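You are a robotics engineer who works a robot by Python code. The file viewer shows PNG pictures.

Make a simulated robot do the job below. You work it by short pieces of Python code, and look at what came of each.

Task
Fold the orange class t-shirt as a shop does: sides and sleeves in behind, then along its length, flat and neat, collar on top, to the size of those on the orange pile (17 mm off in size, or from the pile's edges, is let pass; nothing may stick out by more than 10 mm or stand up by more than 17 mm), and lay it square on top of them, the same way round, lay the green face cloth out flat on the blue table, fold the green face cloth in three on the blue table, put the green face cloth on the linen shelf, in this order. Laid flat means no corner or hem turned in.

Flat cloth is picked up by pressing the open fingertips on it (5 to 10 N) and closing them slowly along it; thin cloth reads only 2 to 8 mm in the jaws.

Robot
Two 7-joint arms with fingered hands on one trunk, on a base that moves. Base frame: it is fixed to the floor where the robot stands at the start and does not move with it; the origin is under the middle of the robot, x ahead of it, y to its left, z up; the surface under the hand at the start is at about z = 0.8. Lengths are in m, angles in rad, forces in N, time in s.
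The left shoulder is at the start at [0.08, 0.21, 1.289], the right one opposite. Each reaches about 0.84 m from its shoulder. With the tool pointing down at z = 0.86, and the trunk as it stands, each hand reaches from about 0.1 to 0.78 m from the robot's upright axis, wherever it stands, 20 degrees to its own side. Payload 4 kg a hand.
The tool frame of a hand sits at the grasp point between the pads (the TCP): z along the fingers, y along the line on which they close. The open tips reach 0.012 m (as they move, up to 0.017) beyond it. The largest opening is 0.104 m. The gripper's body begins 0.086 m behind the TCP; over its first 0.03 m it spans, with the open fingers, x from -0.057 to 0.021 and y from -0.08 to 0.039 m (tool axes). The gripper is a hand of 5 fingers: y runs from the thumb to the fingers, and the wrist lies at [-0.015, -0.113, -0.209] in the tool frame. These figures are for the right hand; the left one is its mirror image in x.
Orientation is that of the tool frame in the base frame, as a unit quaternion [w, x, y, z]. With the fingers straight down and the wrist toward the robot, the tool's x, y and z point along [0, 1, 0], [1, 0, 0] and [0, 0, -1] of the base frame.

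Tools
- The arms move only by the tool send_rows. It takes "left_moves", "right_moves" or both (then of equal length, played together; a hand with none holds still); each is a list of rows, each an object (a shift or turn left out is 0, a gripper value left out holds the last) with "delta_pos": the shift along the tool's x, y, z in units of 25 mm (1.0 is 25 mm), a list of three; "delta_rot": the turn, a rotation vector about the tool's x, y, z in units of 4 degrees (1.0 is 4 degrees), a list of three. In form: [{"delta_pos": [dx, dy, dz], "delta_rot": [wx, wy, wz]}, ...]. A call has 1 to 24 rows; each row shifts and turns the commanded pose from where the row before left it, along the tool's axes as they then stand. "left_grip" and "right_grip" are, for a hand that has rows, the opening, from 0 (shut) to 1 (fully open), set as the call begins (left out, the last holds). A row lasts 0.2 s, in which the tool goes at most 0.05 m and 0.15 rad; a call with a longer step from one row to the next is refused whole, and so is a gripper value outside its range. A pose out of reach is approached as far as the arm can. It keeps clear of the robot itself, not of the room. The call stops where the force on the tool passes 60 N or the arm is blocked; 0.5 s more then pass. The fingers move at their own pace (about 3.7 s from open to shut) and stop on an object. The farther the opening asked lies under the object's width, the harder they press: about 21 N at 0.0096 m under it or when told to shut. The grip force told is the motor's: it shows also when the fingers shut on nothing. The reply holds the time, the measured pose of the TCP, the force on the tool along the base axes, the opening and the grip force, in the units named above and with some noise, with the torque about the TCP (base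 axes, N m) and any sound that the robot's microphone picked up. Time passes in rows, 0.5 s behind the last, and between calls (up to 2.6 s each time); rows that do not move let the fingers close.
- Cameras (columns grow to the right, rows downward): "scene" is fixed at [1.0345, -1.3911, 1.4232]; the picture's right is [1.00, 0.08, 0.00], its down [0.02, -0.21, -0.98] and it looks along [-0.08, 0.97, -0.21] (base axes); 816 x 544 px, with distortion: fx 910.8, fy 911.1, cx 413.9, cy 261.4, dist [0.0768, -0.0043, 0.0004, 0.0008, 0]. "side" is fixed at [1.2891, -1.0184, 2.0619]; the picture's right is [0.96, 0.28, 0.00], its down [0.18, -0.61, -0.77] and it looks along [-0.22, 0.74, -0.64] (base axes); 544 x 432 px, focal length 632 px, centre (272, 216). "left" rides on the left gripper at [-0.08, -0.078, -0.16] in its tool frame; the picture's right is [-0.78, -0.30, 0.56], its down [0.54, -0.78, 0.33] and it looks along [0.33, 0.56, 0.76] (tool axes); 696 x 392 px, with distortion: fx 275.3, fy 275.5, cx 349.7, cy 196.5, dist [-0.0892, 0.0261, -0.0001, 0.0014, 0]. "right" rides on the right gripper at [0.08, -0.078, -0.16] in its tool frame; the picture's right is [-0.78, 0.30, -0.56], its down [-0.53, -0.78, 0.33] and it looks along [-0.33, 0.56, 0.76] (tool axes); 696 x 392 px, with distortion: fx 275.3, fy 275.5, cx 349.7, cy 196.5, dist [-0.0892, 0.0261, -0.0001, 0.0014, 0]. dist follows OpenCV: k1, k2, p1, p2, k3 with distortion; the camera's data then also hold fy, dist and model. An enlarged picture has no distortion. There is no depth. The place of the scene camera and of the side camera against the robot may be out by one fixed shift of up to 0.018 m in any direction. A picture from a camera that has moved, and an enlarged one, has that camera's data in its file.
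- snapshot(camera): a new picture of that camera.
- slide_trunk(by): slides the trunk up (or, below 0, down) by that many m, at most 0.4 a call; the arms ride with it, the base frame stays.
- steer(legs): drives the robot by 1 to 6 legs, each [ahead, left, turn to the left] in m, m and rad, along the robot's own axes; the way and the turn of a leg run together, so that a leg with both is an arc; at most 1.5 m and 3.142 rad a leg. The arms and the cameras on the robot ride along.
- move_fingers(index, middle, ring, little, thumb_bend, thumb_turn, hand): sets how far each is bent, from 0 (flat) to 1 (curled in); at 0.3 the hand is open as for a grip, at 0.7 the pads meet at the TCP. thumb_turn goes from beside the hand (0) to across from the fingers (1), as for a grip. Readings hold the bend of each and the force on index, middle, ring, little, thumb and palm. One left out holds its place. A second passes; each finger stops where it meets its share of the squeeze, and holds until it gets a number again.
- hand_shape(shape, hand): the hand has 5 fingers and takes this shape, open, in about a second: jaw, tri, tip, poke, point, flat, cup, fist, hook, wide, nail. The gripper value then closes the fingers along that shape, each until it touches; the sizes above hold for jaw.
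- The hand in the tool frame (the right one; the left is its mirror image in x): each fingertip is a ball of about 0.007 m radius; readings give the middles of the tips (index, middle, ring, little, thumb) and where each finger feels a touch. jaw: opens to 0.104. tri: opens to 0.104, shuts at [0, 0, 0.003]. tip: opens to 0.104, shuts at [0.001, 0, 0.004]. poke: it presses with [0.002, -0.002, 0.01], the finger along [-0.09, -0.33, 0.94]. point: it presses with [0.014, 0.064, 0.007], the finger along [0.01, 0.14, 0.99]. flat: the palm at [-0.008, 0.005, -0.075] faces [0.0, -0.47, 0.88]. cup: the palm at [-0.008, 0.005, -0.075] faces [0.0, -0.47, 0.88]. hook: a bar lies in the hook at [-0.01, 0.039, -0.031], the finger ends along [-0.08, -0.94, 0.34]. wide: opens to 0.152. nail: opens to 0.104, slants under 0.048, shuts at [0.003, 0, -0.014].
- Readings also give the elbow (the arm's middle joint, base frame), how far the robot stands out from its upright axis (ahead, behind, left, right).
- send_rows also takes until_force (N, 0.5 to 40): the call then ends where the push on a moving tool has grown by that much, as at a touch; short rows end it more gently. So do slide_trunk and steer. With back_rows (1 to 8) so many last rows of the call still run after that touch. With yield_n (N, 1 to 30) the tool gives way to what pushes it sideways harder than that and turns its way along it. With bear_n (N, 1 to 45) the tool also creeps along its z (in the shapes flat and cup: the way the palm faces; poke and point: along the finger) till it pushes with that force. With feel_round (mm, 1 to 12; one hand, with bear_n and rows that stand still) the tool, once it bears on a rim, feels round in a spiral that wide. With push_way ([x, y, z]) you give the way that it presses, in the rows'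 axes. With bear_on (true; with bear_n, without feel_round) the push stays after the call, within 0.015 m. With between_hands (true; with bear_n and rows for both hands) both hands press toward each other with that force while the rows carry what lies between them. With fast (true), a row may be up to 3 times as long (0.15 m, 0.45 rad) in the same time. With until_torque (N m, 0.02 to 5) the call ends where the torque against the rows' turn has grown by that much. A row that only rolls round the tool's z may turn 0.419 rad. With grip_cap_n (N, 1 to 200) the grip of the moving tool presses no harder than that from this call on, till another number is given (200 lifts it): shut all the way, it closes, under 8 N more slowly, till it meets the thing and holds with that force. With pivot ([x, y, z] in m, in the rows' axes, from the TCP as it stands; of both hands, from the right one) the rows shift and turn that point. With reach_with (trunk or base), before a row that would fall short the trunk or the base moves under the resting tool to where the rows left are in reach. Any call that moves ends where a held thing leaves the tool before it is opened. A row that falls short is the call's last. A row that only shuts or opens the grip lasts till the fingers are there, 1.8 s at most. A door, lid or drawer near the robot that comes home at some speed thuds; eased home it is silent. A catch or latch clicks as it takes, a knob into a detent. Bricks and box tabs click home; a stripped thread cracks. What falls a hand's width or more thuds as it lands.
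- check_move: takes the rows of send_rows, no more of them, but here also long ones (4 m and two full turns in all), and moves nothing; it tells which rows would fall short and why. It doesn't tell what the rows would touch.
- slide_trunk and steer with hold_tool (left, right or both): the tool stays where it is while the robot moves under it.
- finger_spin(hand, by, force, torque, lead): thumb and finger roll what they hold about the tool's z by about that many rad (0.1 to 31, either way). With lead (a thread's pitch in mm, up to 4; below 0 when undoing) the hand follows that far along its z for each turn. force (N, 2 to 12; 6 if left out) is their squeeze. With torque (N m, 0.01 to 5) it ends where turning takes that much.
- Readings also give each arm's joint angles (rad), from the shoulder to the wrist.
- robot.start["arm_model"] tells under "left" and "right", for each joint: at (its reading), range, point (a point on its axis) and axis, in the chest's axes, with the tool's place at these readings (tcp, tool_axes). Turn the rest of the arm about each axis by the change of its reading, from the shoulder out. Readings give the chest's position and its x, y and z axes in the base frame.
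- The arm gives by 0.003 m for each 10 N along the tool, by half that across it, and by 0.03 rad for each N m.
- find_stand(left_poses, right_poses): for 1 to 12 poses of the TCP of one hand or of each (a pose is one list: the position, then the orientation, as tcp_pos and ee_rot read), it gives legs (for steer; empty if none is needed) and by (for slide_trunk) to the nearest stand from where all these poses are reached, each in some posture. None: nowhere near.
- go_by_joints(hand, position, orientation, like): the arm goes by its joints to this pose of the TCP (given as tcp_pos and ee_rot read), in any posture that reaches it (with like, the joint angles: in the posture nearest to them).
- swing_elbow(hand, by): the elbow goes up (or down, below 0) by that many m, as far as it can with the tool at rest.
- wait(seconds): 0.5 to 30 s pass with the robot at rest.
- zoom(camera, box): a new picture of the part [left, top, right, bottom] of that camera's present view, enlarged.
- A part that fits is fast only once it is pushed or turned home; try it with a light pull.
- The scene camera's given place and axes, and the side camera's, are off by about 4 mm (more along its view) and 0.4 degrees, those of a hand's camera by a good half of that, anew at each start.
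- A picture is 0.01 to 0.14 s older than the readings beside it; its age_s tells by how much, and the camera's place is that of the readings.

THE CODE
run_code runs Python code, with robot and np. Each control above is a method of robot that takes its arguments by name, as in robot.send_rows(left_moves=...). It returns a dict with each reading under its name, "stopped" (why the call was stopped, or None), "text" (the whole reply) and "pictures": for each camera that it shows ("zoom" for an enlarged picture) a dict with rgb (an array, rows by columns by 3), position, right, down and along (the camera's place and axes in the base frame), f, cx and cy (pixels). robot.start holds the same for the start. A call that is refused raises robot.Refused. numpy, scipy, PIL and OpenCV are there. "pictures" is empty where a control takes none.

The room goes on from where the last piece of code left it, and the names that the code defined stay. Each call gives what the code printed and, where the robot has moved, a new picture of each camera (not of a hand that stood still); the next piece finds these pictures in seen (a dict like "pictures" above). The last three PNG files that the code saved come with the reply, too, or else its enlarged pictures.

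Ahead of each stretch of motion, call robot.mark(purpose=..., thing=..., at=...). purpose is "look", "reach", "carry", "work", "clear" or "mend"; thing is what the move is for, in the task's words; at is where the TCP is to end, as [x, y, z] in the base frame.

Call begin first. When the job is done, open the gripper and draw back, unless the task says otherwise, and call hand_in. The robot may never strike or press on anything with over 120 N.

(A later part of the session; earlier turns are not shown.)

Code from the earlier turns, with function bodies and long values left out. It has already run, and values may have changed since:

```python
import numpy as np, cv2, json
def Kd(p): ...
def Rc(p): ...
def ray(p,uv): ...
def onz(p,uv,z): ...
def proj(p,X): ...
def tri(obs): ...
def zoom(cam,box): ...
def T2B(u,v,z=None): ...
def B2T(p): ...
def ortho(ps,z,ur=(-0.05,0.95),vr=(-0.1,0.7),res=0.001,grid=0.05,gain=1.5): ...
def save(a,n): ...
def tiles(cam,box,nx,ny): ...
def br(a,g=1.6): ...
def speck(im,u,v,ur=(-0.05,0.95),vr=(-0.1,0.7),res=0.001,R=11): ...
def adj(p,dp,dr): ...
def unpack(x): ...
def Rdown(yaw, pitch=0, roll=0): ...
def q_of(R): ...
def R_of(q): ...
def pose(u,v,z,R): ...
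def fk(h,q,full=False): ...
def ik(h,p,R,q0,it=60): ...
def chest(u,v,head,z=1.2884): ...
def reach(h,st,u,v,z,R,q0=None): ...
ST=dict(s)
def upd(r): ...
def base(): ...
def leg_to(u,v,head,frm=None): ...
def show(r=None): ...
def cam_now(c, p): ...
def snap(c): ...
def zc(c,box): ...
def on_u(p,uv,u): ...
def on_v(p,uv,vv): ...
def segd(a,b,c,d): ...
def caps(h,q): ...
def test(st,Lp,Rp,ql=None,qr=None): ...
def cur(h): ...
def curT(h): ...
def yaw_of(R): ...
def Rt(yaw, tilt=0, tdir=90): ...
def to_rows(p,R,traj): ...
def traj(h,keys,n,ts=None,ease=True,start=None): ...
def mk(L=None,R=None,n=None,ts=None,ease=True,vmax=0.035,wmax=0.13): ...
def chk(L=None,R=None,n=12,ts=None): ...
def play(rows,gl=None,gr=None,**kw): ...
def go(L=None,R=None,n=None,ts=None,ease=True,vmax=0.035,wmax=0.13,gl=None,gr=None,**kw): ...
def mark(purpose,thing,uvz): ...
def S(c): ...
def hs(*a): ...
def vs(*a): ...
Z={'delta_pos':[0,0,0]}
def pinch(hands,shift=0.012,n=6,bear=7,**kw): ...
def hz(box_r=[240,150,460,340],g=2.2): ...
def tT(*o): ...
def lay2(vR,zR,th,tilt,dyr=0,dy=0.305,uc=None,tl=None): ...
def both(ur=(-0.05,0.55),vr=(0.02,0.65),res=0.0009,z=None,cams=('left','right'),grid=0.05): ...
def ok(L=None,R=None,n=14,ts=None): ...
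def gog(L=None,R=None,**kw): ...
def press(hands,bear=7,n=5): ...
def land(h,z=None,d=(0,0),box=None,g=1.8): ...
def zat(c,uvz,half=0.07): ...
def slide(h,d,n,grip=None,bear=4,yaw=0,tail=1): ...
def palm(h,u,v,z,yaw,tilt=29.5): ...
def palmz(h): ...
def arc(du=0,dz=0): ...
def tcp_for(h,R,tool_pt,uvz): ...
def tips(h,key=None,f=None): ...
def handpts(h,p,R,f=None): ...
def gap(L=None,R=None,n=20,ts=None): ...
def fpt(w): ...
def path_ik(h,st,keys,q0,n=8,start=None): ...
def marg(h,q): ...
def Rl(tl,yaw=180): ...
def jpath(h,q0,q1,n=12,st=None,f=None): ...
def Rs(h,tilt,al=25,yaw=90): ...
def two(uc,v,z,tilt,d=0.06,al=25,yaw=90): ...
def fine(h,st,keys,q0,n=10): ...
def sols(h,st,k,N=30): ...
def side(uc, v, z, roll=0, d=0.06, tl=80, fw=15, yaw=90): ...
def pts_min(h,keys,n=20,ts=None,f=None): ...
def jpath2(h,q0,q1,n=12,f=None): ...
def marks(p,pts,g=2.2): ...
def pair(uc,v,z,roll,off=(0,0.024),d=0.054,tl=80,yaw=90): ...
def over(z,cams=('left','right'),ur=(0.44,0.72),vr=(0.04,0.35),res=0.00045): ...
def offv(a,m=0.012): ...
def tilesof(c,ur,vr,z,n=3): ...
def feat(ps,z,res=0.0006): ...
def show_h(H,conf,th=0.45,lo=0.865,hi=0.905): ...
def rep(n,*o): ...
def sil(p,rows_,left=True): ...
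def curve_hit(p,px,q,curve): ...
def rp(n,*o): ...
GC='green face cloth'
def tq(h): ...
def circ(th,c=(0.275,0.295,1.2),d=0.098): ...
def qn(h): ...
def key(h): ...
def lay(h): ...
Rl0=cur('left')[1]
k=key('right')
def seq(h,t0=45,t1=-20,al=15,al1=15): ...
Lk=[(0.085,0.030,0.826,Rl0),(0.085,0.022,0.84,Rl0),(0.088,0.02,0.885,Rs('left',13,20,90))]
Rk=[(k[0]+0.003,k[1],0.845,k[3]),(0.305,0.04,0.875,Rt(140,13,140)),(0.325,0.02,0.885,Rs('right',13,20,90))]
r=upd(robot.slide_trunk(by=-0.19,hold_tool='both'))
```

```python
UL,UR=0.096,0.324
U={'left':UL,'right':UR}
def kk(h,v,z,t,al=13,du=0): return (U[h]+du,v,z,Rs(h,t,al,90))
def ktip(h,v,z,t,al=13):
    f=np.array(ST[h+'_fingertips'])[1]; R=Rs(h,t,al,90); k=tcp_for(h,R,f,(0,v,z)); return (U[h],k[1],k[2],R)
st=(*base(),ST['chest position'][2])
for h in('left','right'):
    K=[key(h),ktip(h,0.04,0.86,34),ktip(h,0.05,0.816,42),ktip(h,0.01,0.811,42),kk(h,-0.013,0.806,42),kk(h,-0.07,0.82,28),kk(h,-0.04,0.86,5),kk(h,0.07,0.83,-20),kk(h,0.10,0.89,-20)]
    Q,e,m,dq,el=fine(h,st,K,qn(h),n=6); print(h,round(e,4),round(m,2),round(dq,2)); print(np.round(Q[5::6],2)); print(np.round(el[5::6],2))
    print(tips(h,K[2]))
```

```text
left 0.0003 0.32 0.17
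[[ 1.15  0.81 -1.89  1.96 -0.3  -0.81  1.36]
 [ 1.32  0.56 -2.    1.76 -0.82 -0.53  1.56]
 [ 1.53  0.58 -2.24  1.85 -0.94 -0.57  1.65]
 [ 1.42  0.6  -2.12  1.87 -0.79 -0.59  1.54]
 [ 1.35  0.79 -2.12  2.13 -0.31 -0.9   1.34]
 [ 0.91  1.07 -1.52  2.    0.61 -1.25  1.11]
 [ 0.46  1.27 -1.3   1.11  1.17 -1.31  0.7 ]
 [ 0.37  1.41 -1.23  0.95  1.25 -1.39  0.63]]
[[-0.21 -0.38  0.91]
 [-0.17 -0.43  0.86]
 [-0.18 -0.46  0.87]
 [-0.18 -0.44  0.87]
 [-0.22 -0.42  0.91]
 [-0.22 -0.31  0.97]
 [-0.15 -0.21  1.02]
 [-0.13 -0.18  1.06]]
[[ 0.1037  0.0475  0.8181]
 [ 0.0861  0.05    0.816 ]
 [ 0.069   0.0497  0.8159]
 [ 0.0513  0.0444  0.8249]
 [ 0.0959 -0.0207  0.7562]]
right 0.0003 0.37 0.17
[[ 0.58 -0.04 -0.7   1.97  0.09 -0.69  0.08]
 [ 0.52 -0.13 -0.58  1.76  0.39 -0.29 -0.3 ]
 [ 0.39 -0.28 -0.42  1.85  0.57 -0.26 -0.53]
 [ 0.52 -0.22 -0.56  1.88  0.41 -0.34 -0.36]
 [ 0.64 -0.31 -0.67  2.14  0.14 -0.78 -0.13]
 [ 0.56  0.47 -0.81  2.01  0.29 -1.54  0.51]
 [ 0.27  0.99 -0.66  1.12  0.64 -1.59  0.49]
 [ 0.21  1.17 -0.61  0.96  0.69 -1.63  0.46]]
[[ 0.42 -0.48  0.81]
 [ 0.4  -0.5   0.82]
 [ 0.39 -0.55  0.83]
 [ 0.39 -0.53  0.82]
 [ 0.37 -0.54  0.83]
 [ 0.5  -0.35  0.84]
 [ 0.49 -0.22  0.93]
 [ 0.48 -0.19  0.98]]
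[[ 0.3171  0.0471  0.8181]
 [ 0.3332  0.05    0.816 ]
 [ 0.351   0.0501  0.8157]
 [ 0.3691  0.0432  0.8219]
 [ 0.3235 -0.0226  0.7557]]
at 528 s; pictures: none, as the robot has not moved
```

```python
UL,UR=0.098,0.321; U={'left':UL,'right':UR}
H=('left','right')
K={h:[ktip(h,0.04,0.86,34),ktip(h,0.05,0.8155,42)] for h in H}
mark('reach',GC,K['right'][-1][:3])
print(gap(K['left'],K['right'],n=6))
gog(K['left'],K['right'],vmax=0.02,wmax=0.1)
def down_way(h): return [float(x) for x in cur(h)[1].T@np.array([0,0,-1.])]
print(down_way('left'),down_way('right'))
def drag2(d,n,bear=3,pre=2,tail=1):
    a={}
    for h in H:
        dd=d[h] if isinstance(d,dict) else d
        dl=cur(h)[1].T@np.r_[T2B(*dd)-T2B(0,0),0]/n/0.025
        a[h+'_moves']=[Z]*pre+[{'delta_pos':[float(x) for x in dl]}]*n+[Z]*tail
    w=(np.array(down_way('left'))+np.array(down_way('right')))/2; w/=np.linalg.norm(w)
    r=upd(robot.send_rows(**a,bear_n=bear,push_way=[float(x) for x in w])); show(r); return r
mark('work',GC,(UR,K['right'][-1][1]-0.04,0.78))
drag2({'left':(0,-0.037),'right':(0,-0.042)},6,bear=3.5,pre=3)
print(tips('left'),tips('right'))
save(hs(br(snap('left')['rgb'],1.4),br(snap('right')['rgb'],1.7)),'b.png')
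save(both((0.0,0.47),(-0.08,0.36),cams=('left','right','side'),res=0.001),'c.png')
save(hs(br(zat('scene',(0.25,0.0,0.8),0.16)['rgb'],1.7),br(zat('side',(0.21,0.05,0.81),0.22)['rgb'],1.6)),'a.png')
```

```text
[0.183 0.16  0.139 0.139 0.139 0.139]
left uvz [0.0978 0.0118 0.7885] F [-1.3, -1.2, 0.0] w 0.0765 grip 0.1 ff [0.0, 0.0, 0.1, 0.1, 0.1, 0.0]
right uvz [0.3211 0.0116 0.7878] F [0.3, 2.3, 0.0] w 0.075 grip 0.1 ff [0.0, 0.0, 0.0, 0.0, 0.0, 0.0]
t 530.5 base [ 0.208 -0.528 90.215] chest z 1.1115
[0.1700589100147025, -0.6680935759079044, 0.7243831451346727] [-0.16779836851037122, -0.6671517293350311, 0.725777016424835]
left uvz [ 0.0991 -0.0253  0.7824] F [2.5, 1.6, 4.2] w 0.0768 grip 0.1 ff [0.0, 0.1, 0.0, 0.0, 0.1, 0.0]
right uvz [ 0.3196 -0.0309  0.7828] F [1.5, 5.1, 3.5] w 0.0797 grip 0.2 ff [0.1, 0.0, 0.0, 0.0, 0.0, 0.1]
t 532.8 base [ 0.208 -0.528 90.215] chest z 1.1115
[[ 0.1068  0.0102  0.811 ]
 [ 0.0894  0.0139  0.8094]
 [ 0.072   0.014   0.809 ]
 [ 0.0545  0.0072  0.8178]
 [ 0.099  -0.0579  0.7489]] [[ 0.3126  0.0048  0.8123]
 [ 0.3287  0.0077  0.8102]
 [ 0.3471  0.0083  0.8098]
 [ 0.3647  0.0009  0.8162]
 [ 0.3196 -0.0639  0.7489]]
at 533 s; pictures: scene, right, left, side, b.png, c.png, a.png
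```

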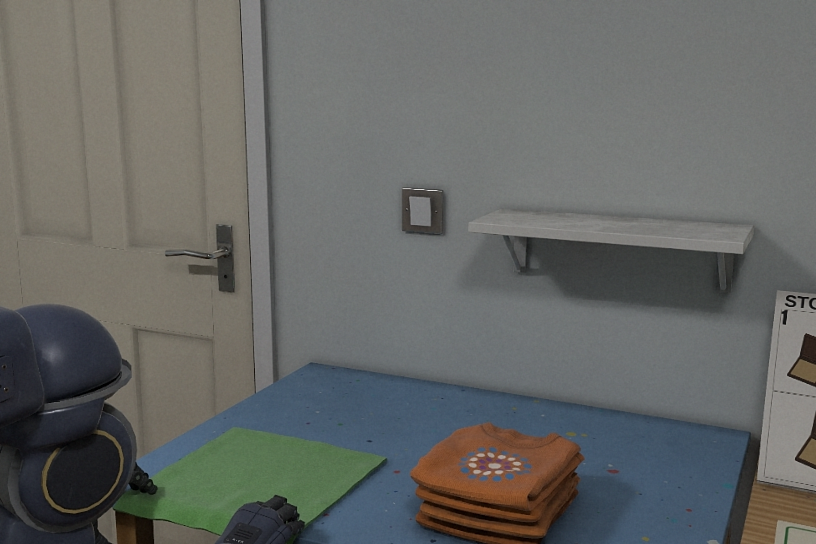

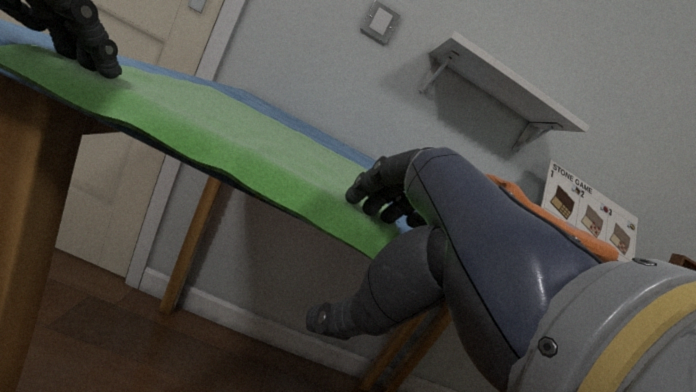

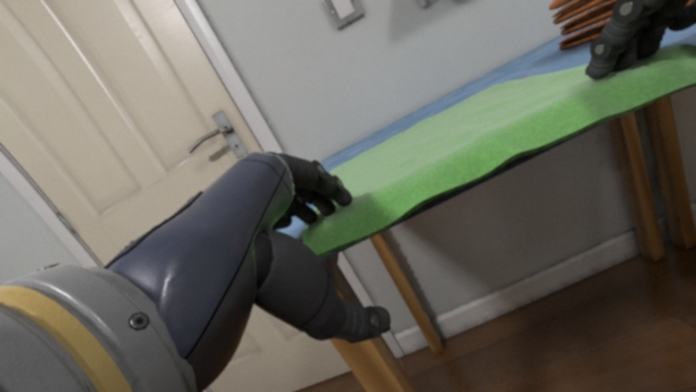

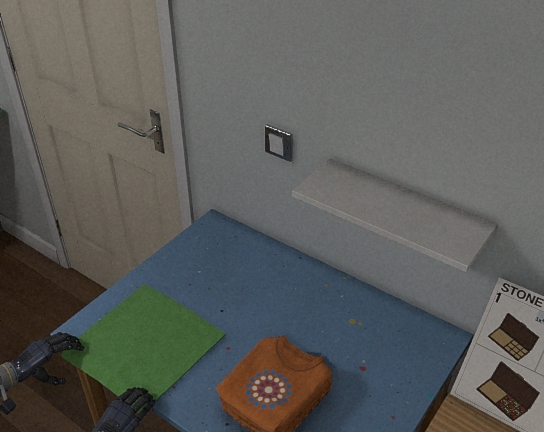

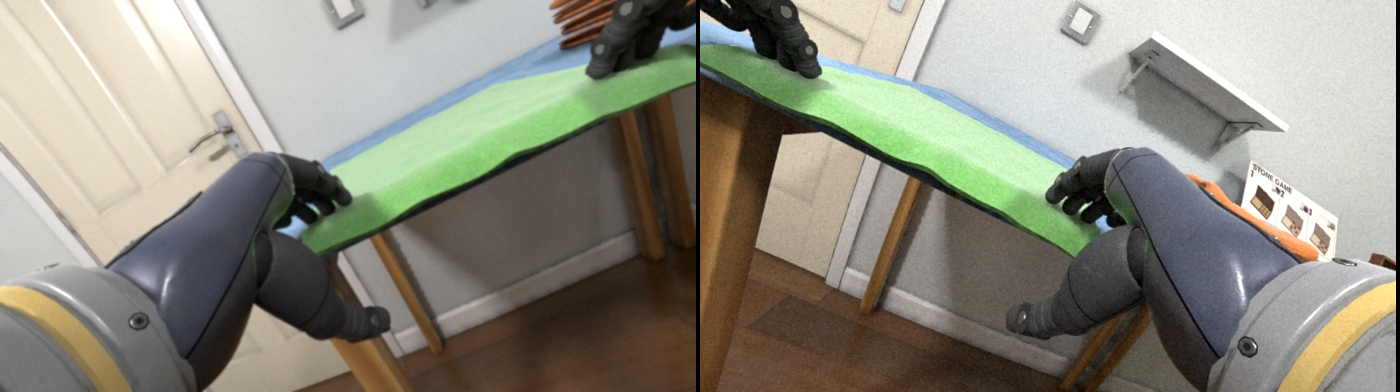

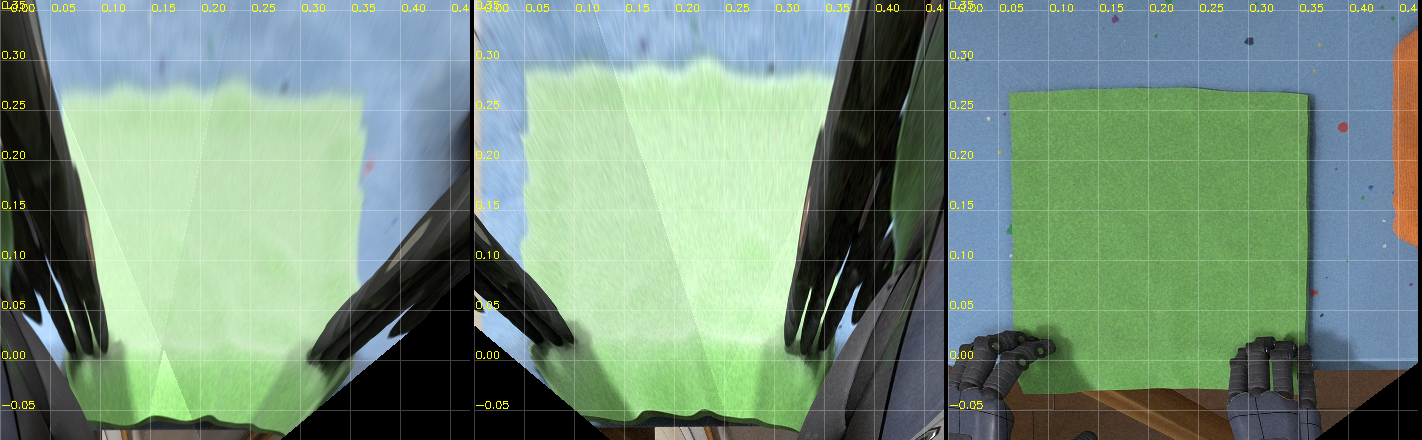

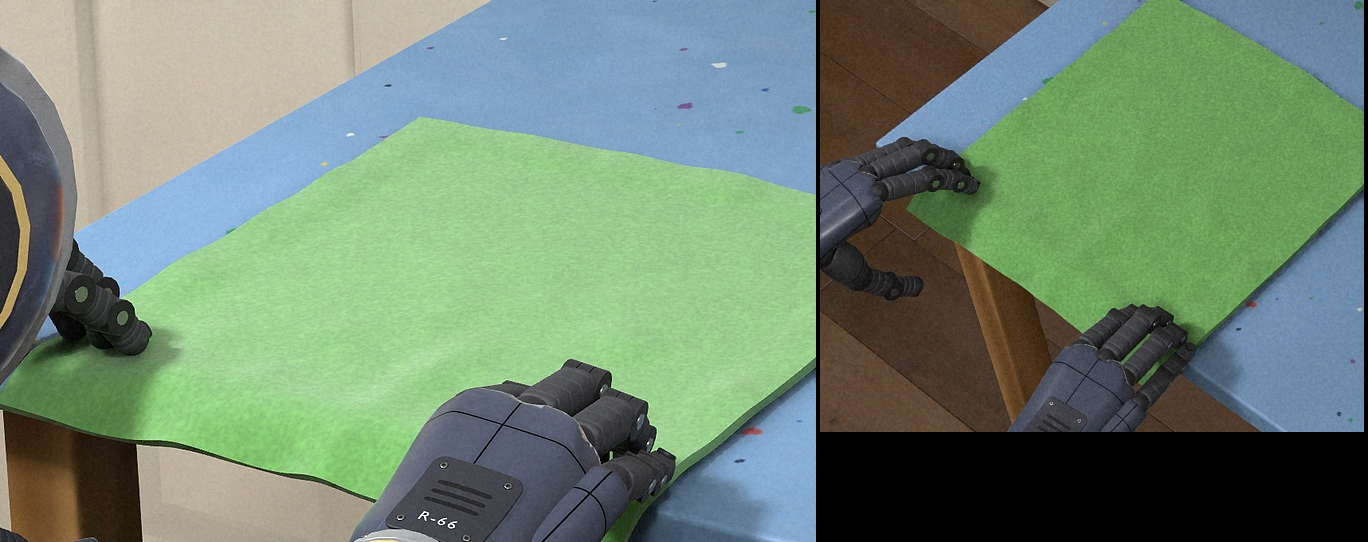

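```python
pL=snap('left');pR=snap('right');pS=zat('scene',(0.25,0.0,0.8),0.16);pD=zat('side',(0.21,0.05,0.81),0.22)
print('cornerB',tT((pL,(317,254)),(pD,(88,209))))
for px in [(350,243),(390,224),(450,190),(520,158),(600,123),(660,99),(690,88)]:
    print(px,curve_hit(pL,px,pS,[(0,408),(100,435),(200,452),(300,476),(378,498)]))
for px in [(30,86),(100,115),(200,166),(290,213),(340,238),(365,254)]:
    print('R',px,curve_hit(pR,px,pD,[(88,209),(140,246),(200,288),(265,335),(330,378)]))
```

```text
cornerB (array([ 0.0727, -0.0289,  0.7933]), [2.9, 2.9])
(350, 243) (array([ 0.098, -0.023,  0.786]), 0.0)
(390, 224) (array([ 0.129, -0.018,  0.784]), 0.1)
(450, 190) (array([ 0.176, -0.019,  0.787]), 0.0)
(520, 158) (array([ 0.231, -0.012,  0.783]), 0.1)
(600, 123) (array([ 0.265, -0.041,  0.797]), 4.6)
(660, 99) (array([ 0.278, -0.059,  0.805]), 7.7)
(690, 88) (array([ 0.282, -0.067,  0.809]), 9.1)
R (30, 86) (array([ 0.091, -0.025,  0.787]), 0.4)
R (100, 115) (array([ 0.136, -0.026,  0.79 ]), 0.4)
R (200, 166) (array([ 0.207, -0.024,  0.789]), 0.4)
R (290, 213) (array([ 0.274, -0.022,  0.787]), 0.2)
R (340, 238) (array([ 0.314, -0.02 ,  0.785]), 0.1)
R (365, 254) (array([ 0.338, -0.017,  0.781]), 0.1)
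at 533 s; pictures: 1291_zoom.png, 1293_zoom.png
```

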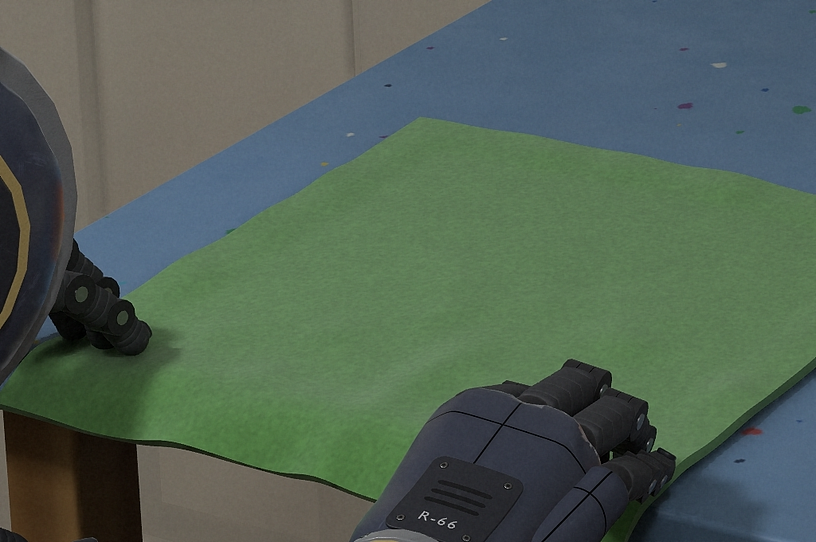

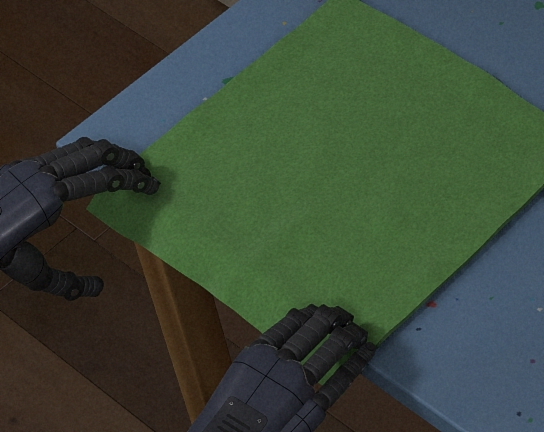

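```python
K={h:[kk(h,curT(h)[1]+0.005,0.7895,42.5),kk(h,0.007,0.7925,44),kk(h,0.0065,0.817,44)] for h in H}
mark('reach',GC,(UR,-0.013,0.809))
r=go(K['left'],K['right'],n=10,ts=[0.2,0.62,1],gl=0.48,gr=0.48); show(r)
print(tips('left'),tips('right'))
save(hs(br(zc('left',[260,130,460,300])['rgb'],1.4),br(zc('right',[236,130,436,300])['rgb'],1.7)),'b.png')
save(hs(br(zat('scene',(0.22,0.0,0.8),0.16)['rgb'],1.7),br(zat('side',(0.21,0.02,0.81),0.2)['rgb'],1.6)),'a.png')
```

```text
left uvz [0.0979 0.007  0.8156] F [0.0, 2.9, 0.6] w 0.0502 grip 0.1 ff [0.0, 0.0, 0.0, 0.1, 0.0, 0.1]
right uvz [0.3211 0.007  0.8149] F [1.7, 2.8, -1.4] w 0.0494 grip 0.0 ff [0.1, 0.0, 0.0, 0.0, 0.0, 0.0]
t 535.9 base [ 0.209 -0.528 90.215] chest z 1.1115
[[ 0.1046  0.0315  0.8356]
 [ 0.0887  0.0344  0.8335]
 [ 0.071   0.0347  0.8338]
 [ 0.0538  0.0309  0.8413]
 [ 0.0988 -0.014   0.7905]] [[ 0.3144  0.0318  0.8353]
 [ 0.3312  0.0347  0.8325]
 [ 0.3475  0.0346  0.833 ]
 [ 0.3643  0.0298  0.841 ]
 [ 0.321  -0.0152  0.7899]]
at 536 s; pictures: scene, right, left, side, b.png, a.png
```

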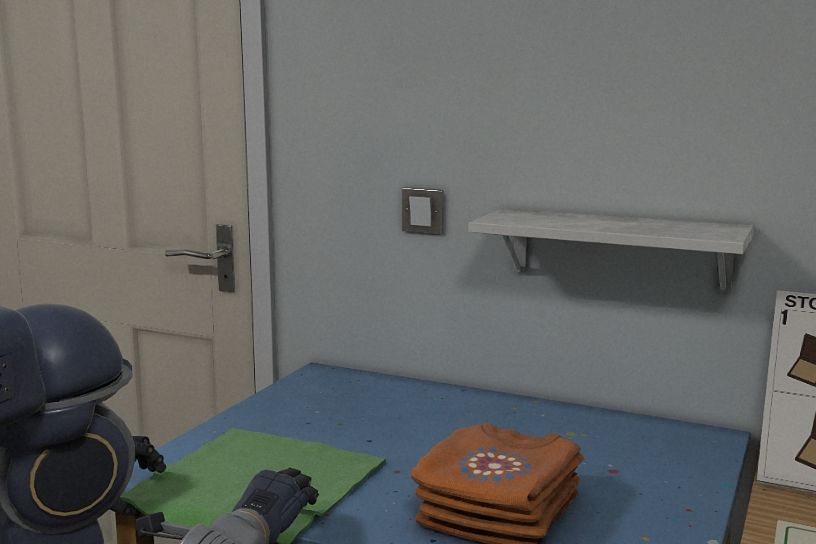

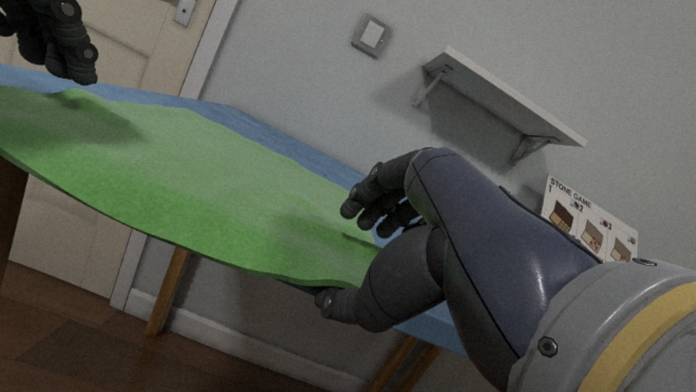

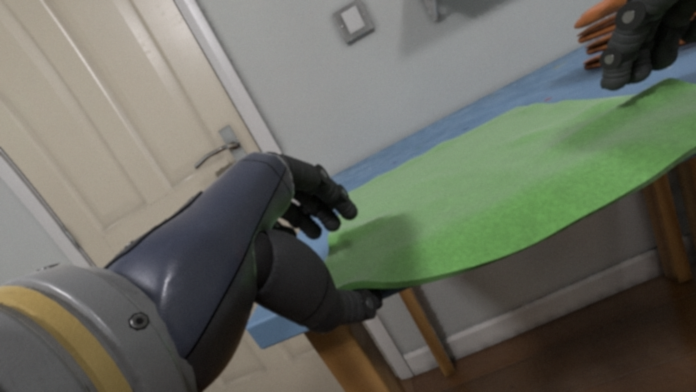

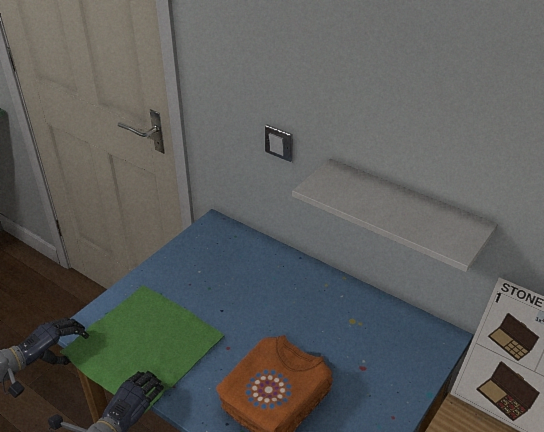

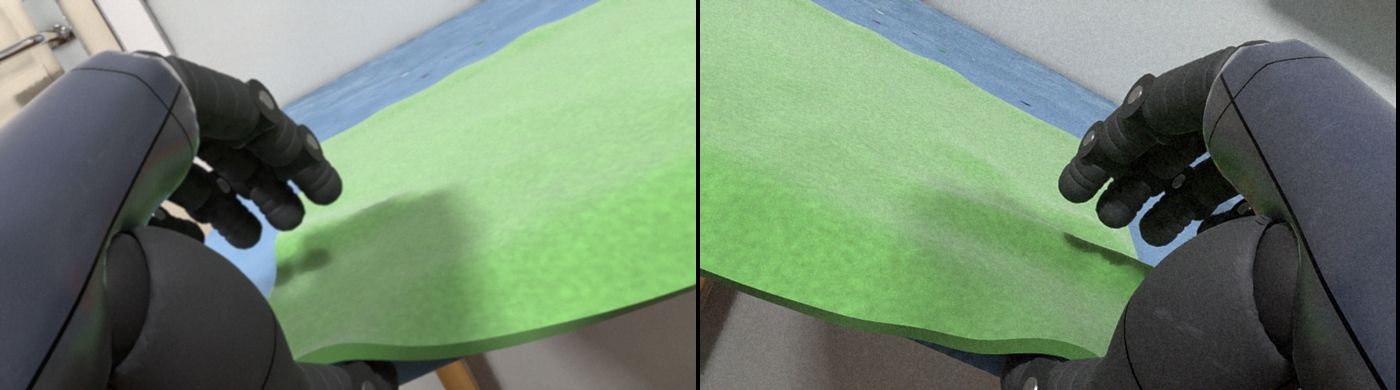

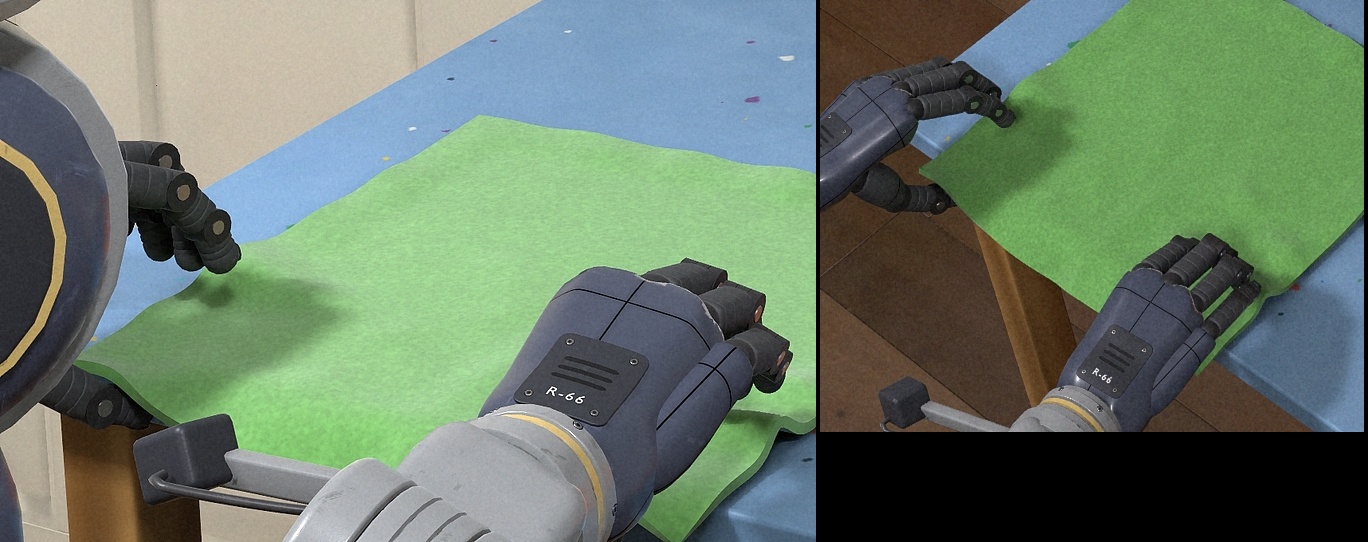

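```python
K={h:[kk(h,-0.0095,0.8105,45)] for h in H}
rows=mk(K['left'],K['right'],n=8,ease=False)
for h in rows: rows[h]+= [Z]*3
r=play(rows,0.0,0.0); show(r)
print(tips('left'),tips('right'))
save(hs(br(zc('left',[280,170,440,310])['rgb'],1.4),br(zc('right',[256,170,416,310])['rgb'],1.7)),'b.png')
save(hs(br(zat('scene',(0.22,0.0,0.8),0.16)['rgb'],1.7),br(zat('side',(0.21,0.02,0.81),0.2)['rgb'],1.6)),'a.png')
save(both((0.0,0.47),(-0.08,0.36),cams=('side',),res=0.0007),'c.png')
```

```text
left uvz [ 0.0976 -0.01    0.8129] F [-0.5, 2.1, 4.1] w 0.0 grip 20.8 ff [0.0, 0.1, 0.0, 0.0, 0.0, 0.0]
right uvz [ 0.3208 -0.0101  0.8122] F [1.5, 2.1, 2.6] w 0.0 grip 20.7 ff [0.0, 0.0, 0.0, 0.0, 0.0, 0.0]
t 538.5 base [ 0.208 -0.528 90.215] chest z 1.1116
[[ 0.1045 -0.0036  0.8144]
 [ 0.0869 -0.001   0.8097]
 [ 0.0706 -0.0036  0.8085]
 [ 0.0536 -0.0104  0.8154]
 [ 0.0982 -0.0122  0.8033]] [[ 0.3121 -0.0045  0.8131]
 [ 0.3315 -0.0025  0.8108]
 [ 0.3478 -0.0043  0.8081]
 [ 0.3645 -0.0101  0.8153]
 [ 0.3189 -0.013   0.8044]]
at 539 s; pictures: scene, right, left, side, b.png, a.png, c.png
```

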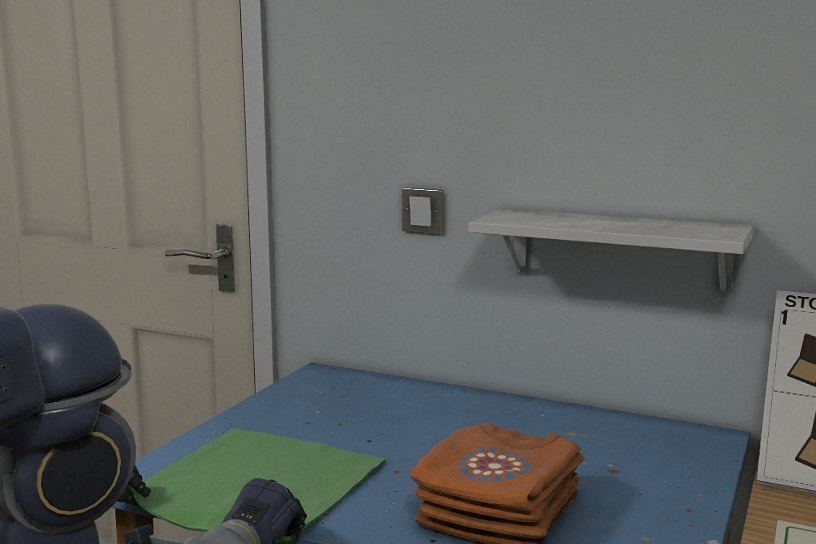

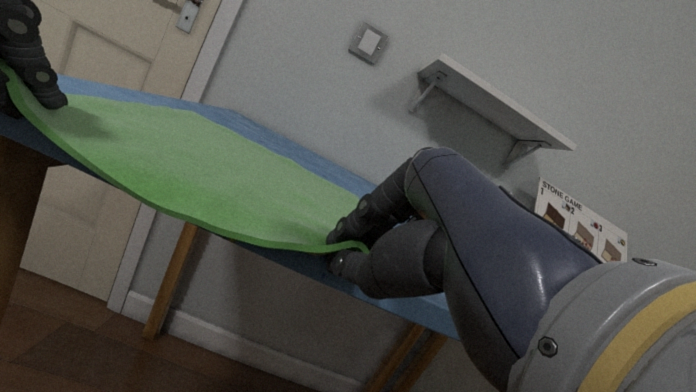

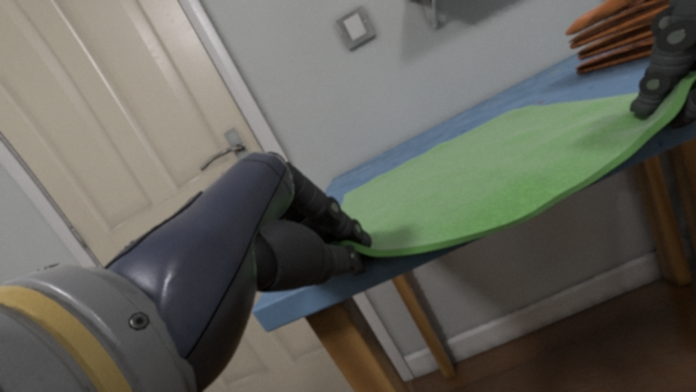

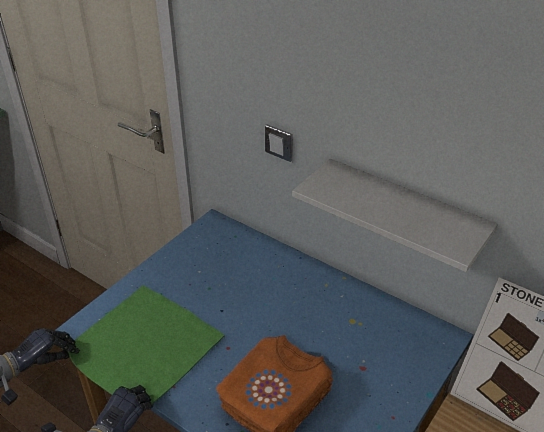

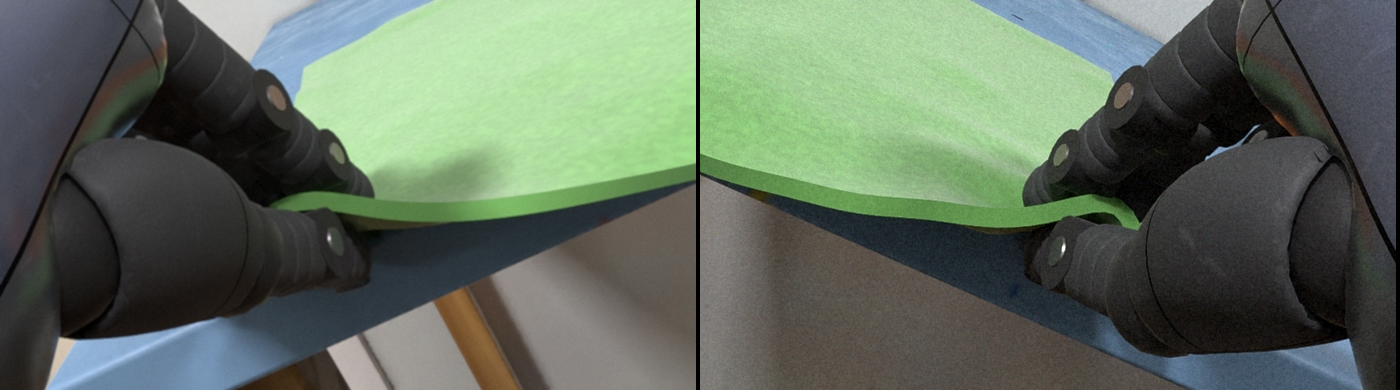

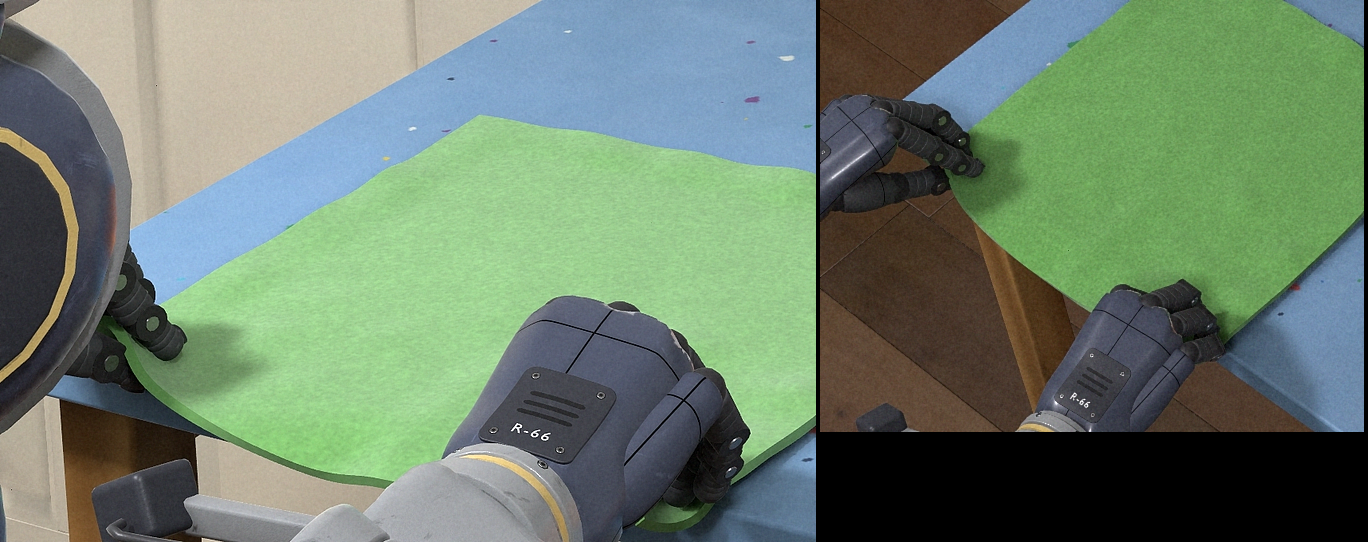

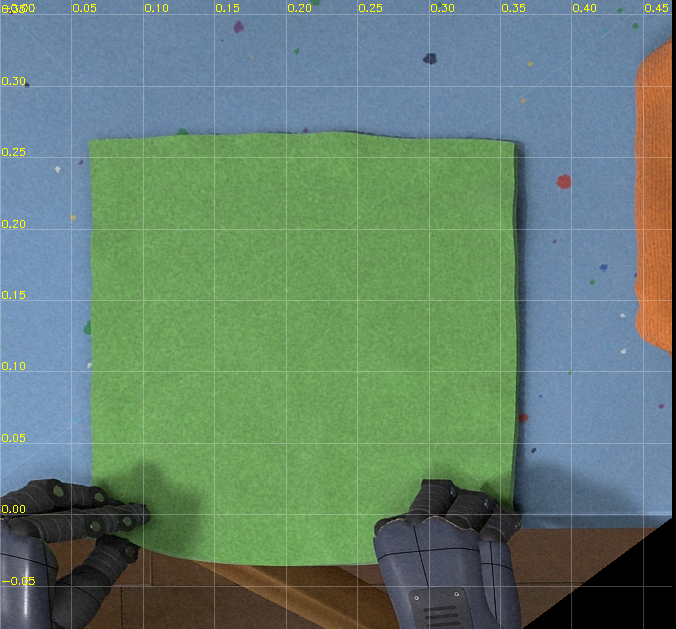

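```python
ks=[(-0.038,0.817,42),(-0.066,0.819,35),(-0.046,0.848,20),(-0.005,0.862,5),(0.035,0.85,-10),(0.058,0.828,-20)]
K={h:[kk(h,*k) for k in ks] for h in H}
ts=[0.14,0.30,0.47,0.65,0.83,1]
print(gap(K['left'],K['right'],n=8,ts=ts))
mark('work',GC,K['right'][-1][:3])
gog(K['left'],K['right'],ts=ts,n=22)
print(tips('left'),tips('right'))
save(hs(br(zat('scene',(0.25,0.06,0.81),0.17)['rgb'],1.7),br(zat('side',(0.21,0.08,0.81),0.2)['rgb'],1.6)),'a.png')
save(hs(br(snap('left')['rgb'],1.4),br(snap('right')['rgb'],1.7)),'b.png')
save(both((0.0,0.47),(-0.06,0.28),cams=('left','right','side'),res=0.001),'c.png')
```

```text
[0.139 0.139 0.139 0.139 0.139 0.139 0.139 0.139]
left uvz [0.098  0.0586 0.8254] F [-2.0, 1.0, 0.3] w 0.0 grip 20.7 ff [0.0, 0.0, 0.1, 0.0, 0.1, 0.0]
right uvz [0.3209 0.0585 0.8262] F [-0.1, 2.6, -0.9] w 0.0 grip 20.9 ff [0.0, 0.0, 0.0, 0.0, 0.1, 0.0]
t 543.7 base [ 0.208 -0.528 90.215] chest z 1.111
[[0.1059 0.061  0.8204]
 [0.0872 0.0614 0.8162]
 [0.0713 0.0535 0.8222]
 [0.054  0.0611 0.8268]
 [0.096  0.0526 0.8223]] [[0.3135 0.0613 0.8218]
 [0.3316 0.0604 0.8186]
 [0.3474 0.0558 0.8218]
 [0.3646 0.0613 0.8274]
 [0.3201 0.0504 0.8256]]
at 544 s; pictures: scene, right, left, side, a.png, b.png, c.png
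```

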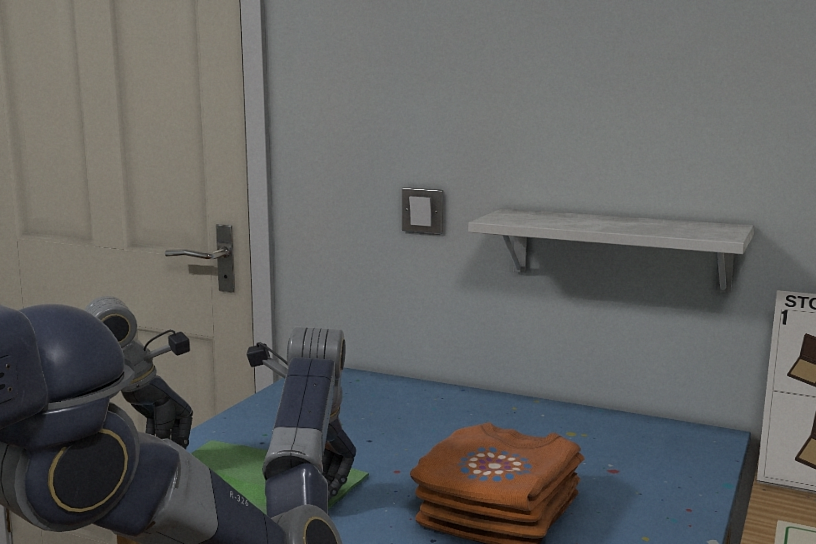

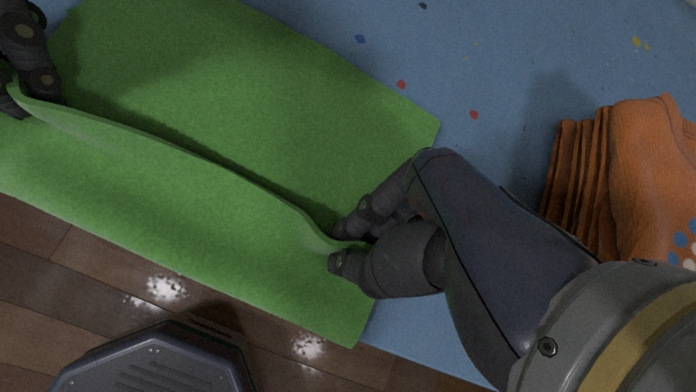

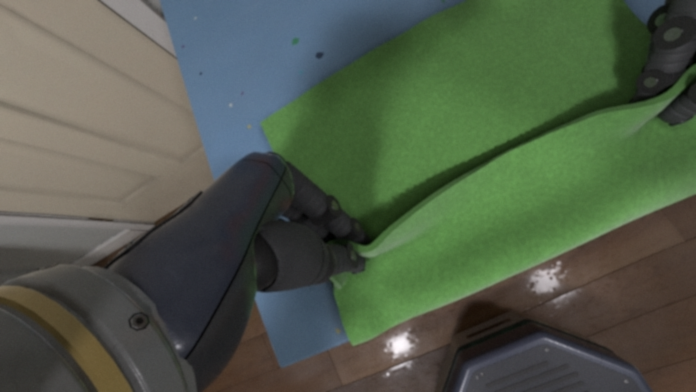

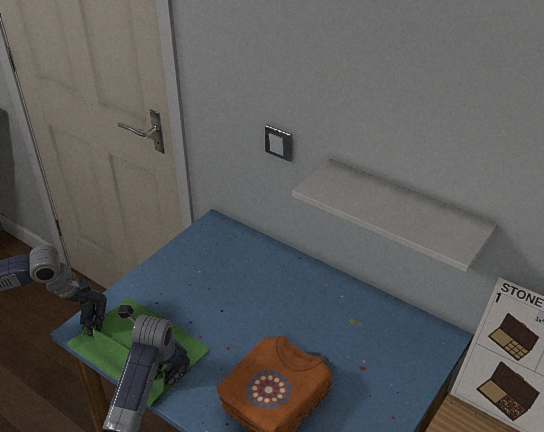

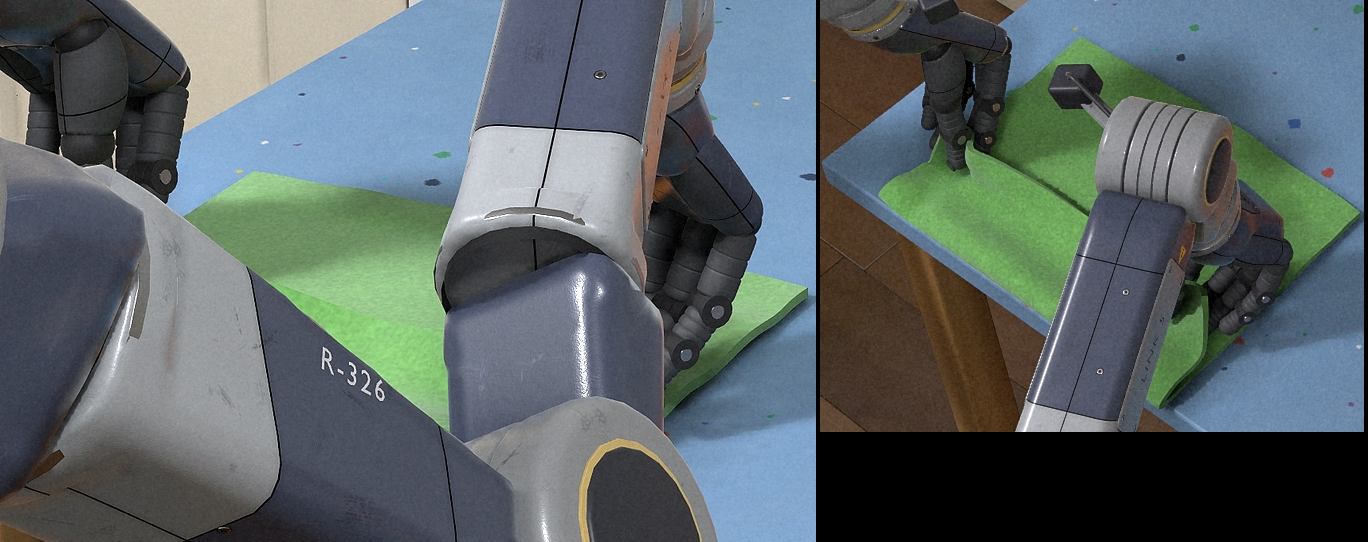

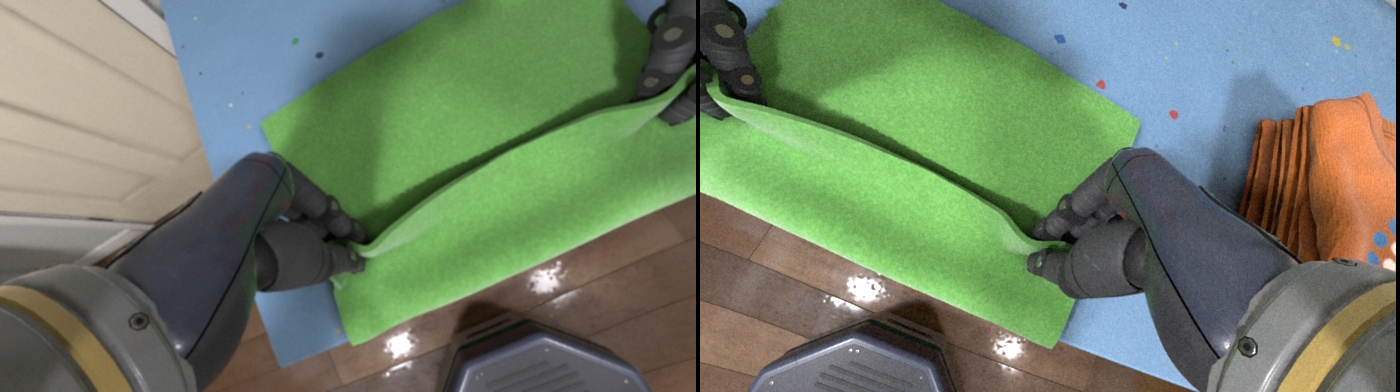

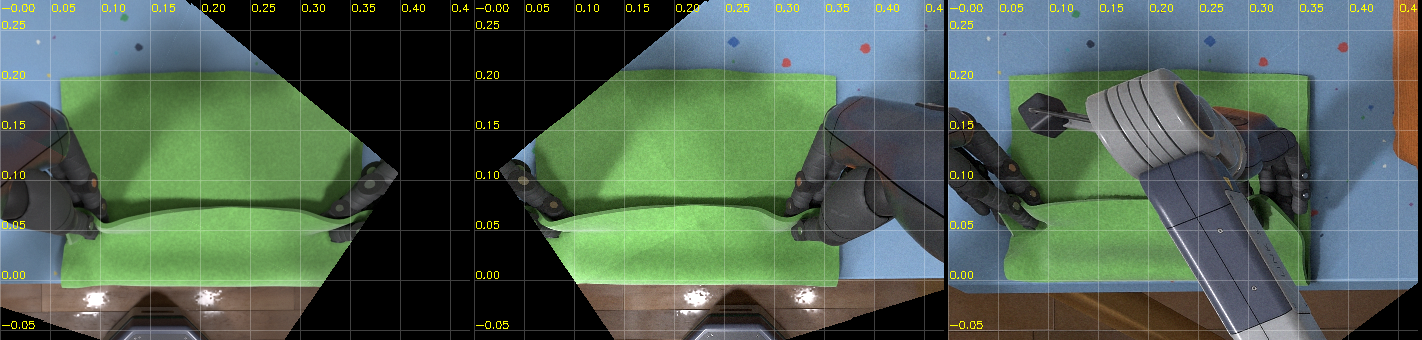

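```python
K={h:[kk(h,0.068,0.826,-22)] for h in H}
mark('work',GC,K['right'][-1][:3])
r=go(K['left'],K['right'],n=3)
K={h:[kk(h,0.083,0.836,-20),kk(h,0.088,0.856,-12),kk(h,0.06,0.885,8)] for h in H}
mark('clear',GC,K['right'][-1][:3])
r=go(K['left'],K['right'],n=15,ts=[0.36,0.64,1],gl=0.75,gr=0.75); show(r)
save(hs(br(zat('scene',(0.25,0.06,0.81),0.17)['rgb'],1.7),br(zat('side',(0.21,0.08,0.81),0.2)['rgb'],1.6)),'a.png')
save(both((0.0,0.47),(-0.06,0.28),cams=('left','right','side'),res=0.001),'c.png')
```

```text
left uvz [0.0972 0.0593 0.8851] F [-0.5, 0.7, -0.7] w 0.0792 grip 0.1 ff [0.1, 0.1, 0.1, 0.0, 0.1, 0.0]
right uvz [0.3213 0.0599 0.885 ] F [0.9, 3.9, -0.9] w 0.0786 grip 0.0 ff [0.0, 0.0, 0.0, 0.1, 0.0, 0.0]
t 548.3 base [ 0.208 -0.528 90.215] chest z 1.1126
at 548 s; pictures: scene, right, left, side, a.png, c.png
```

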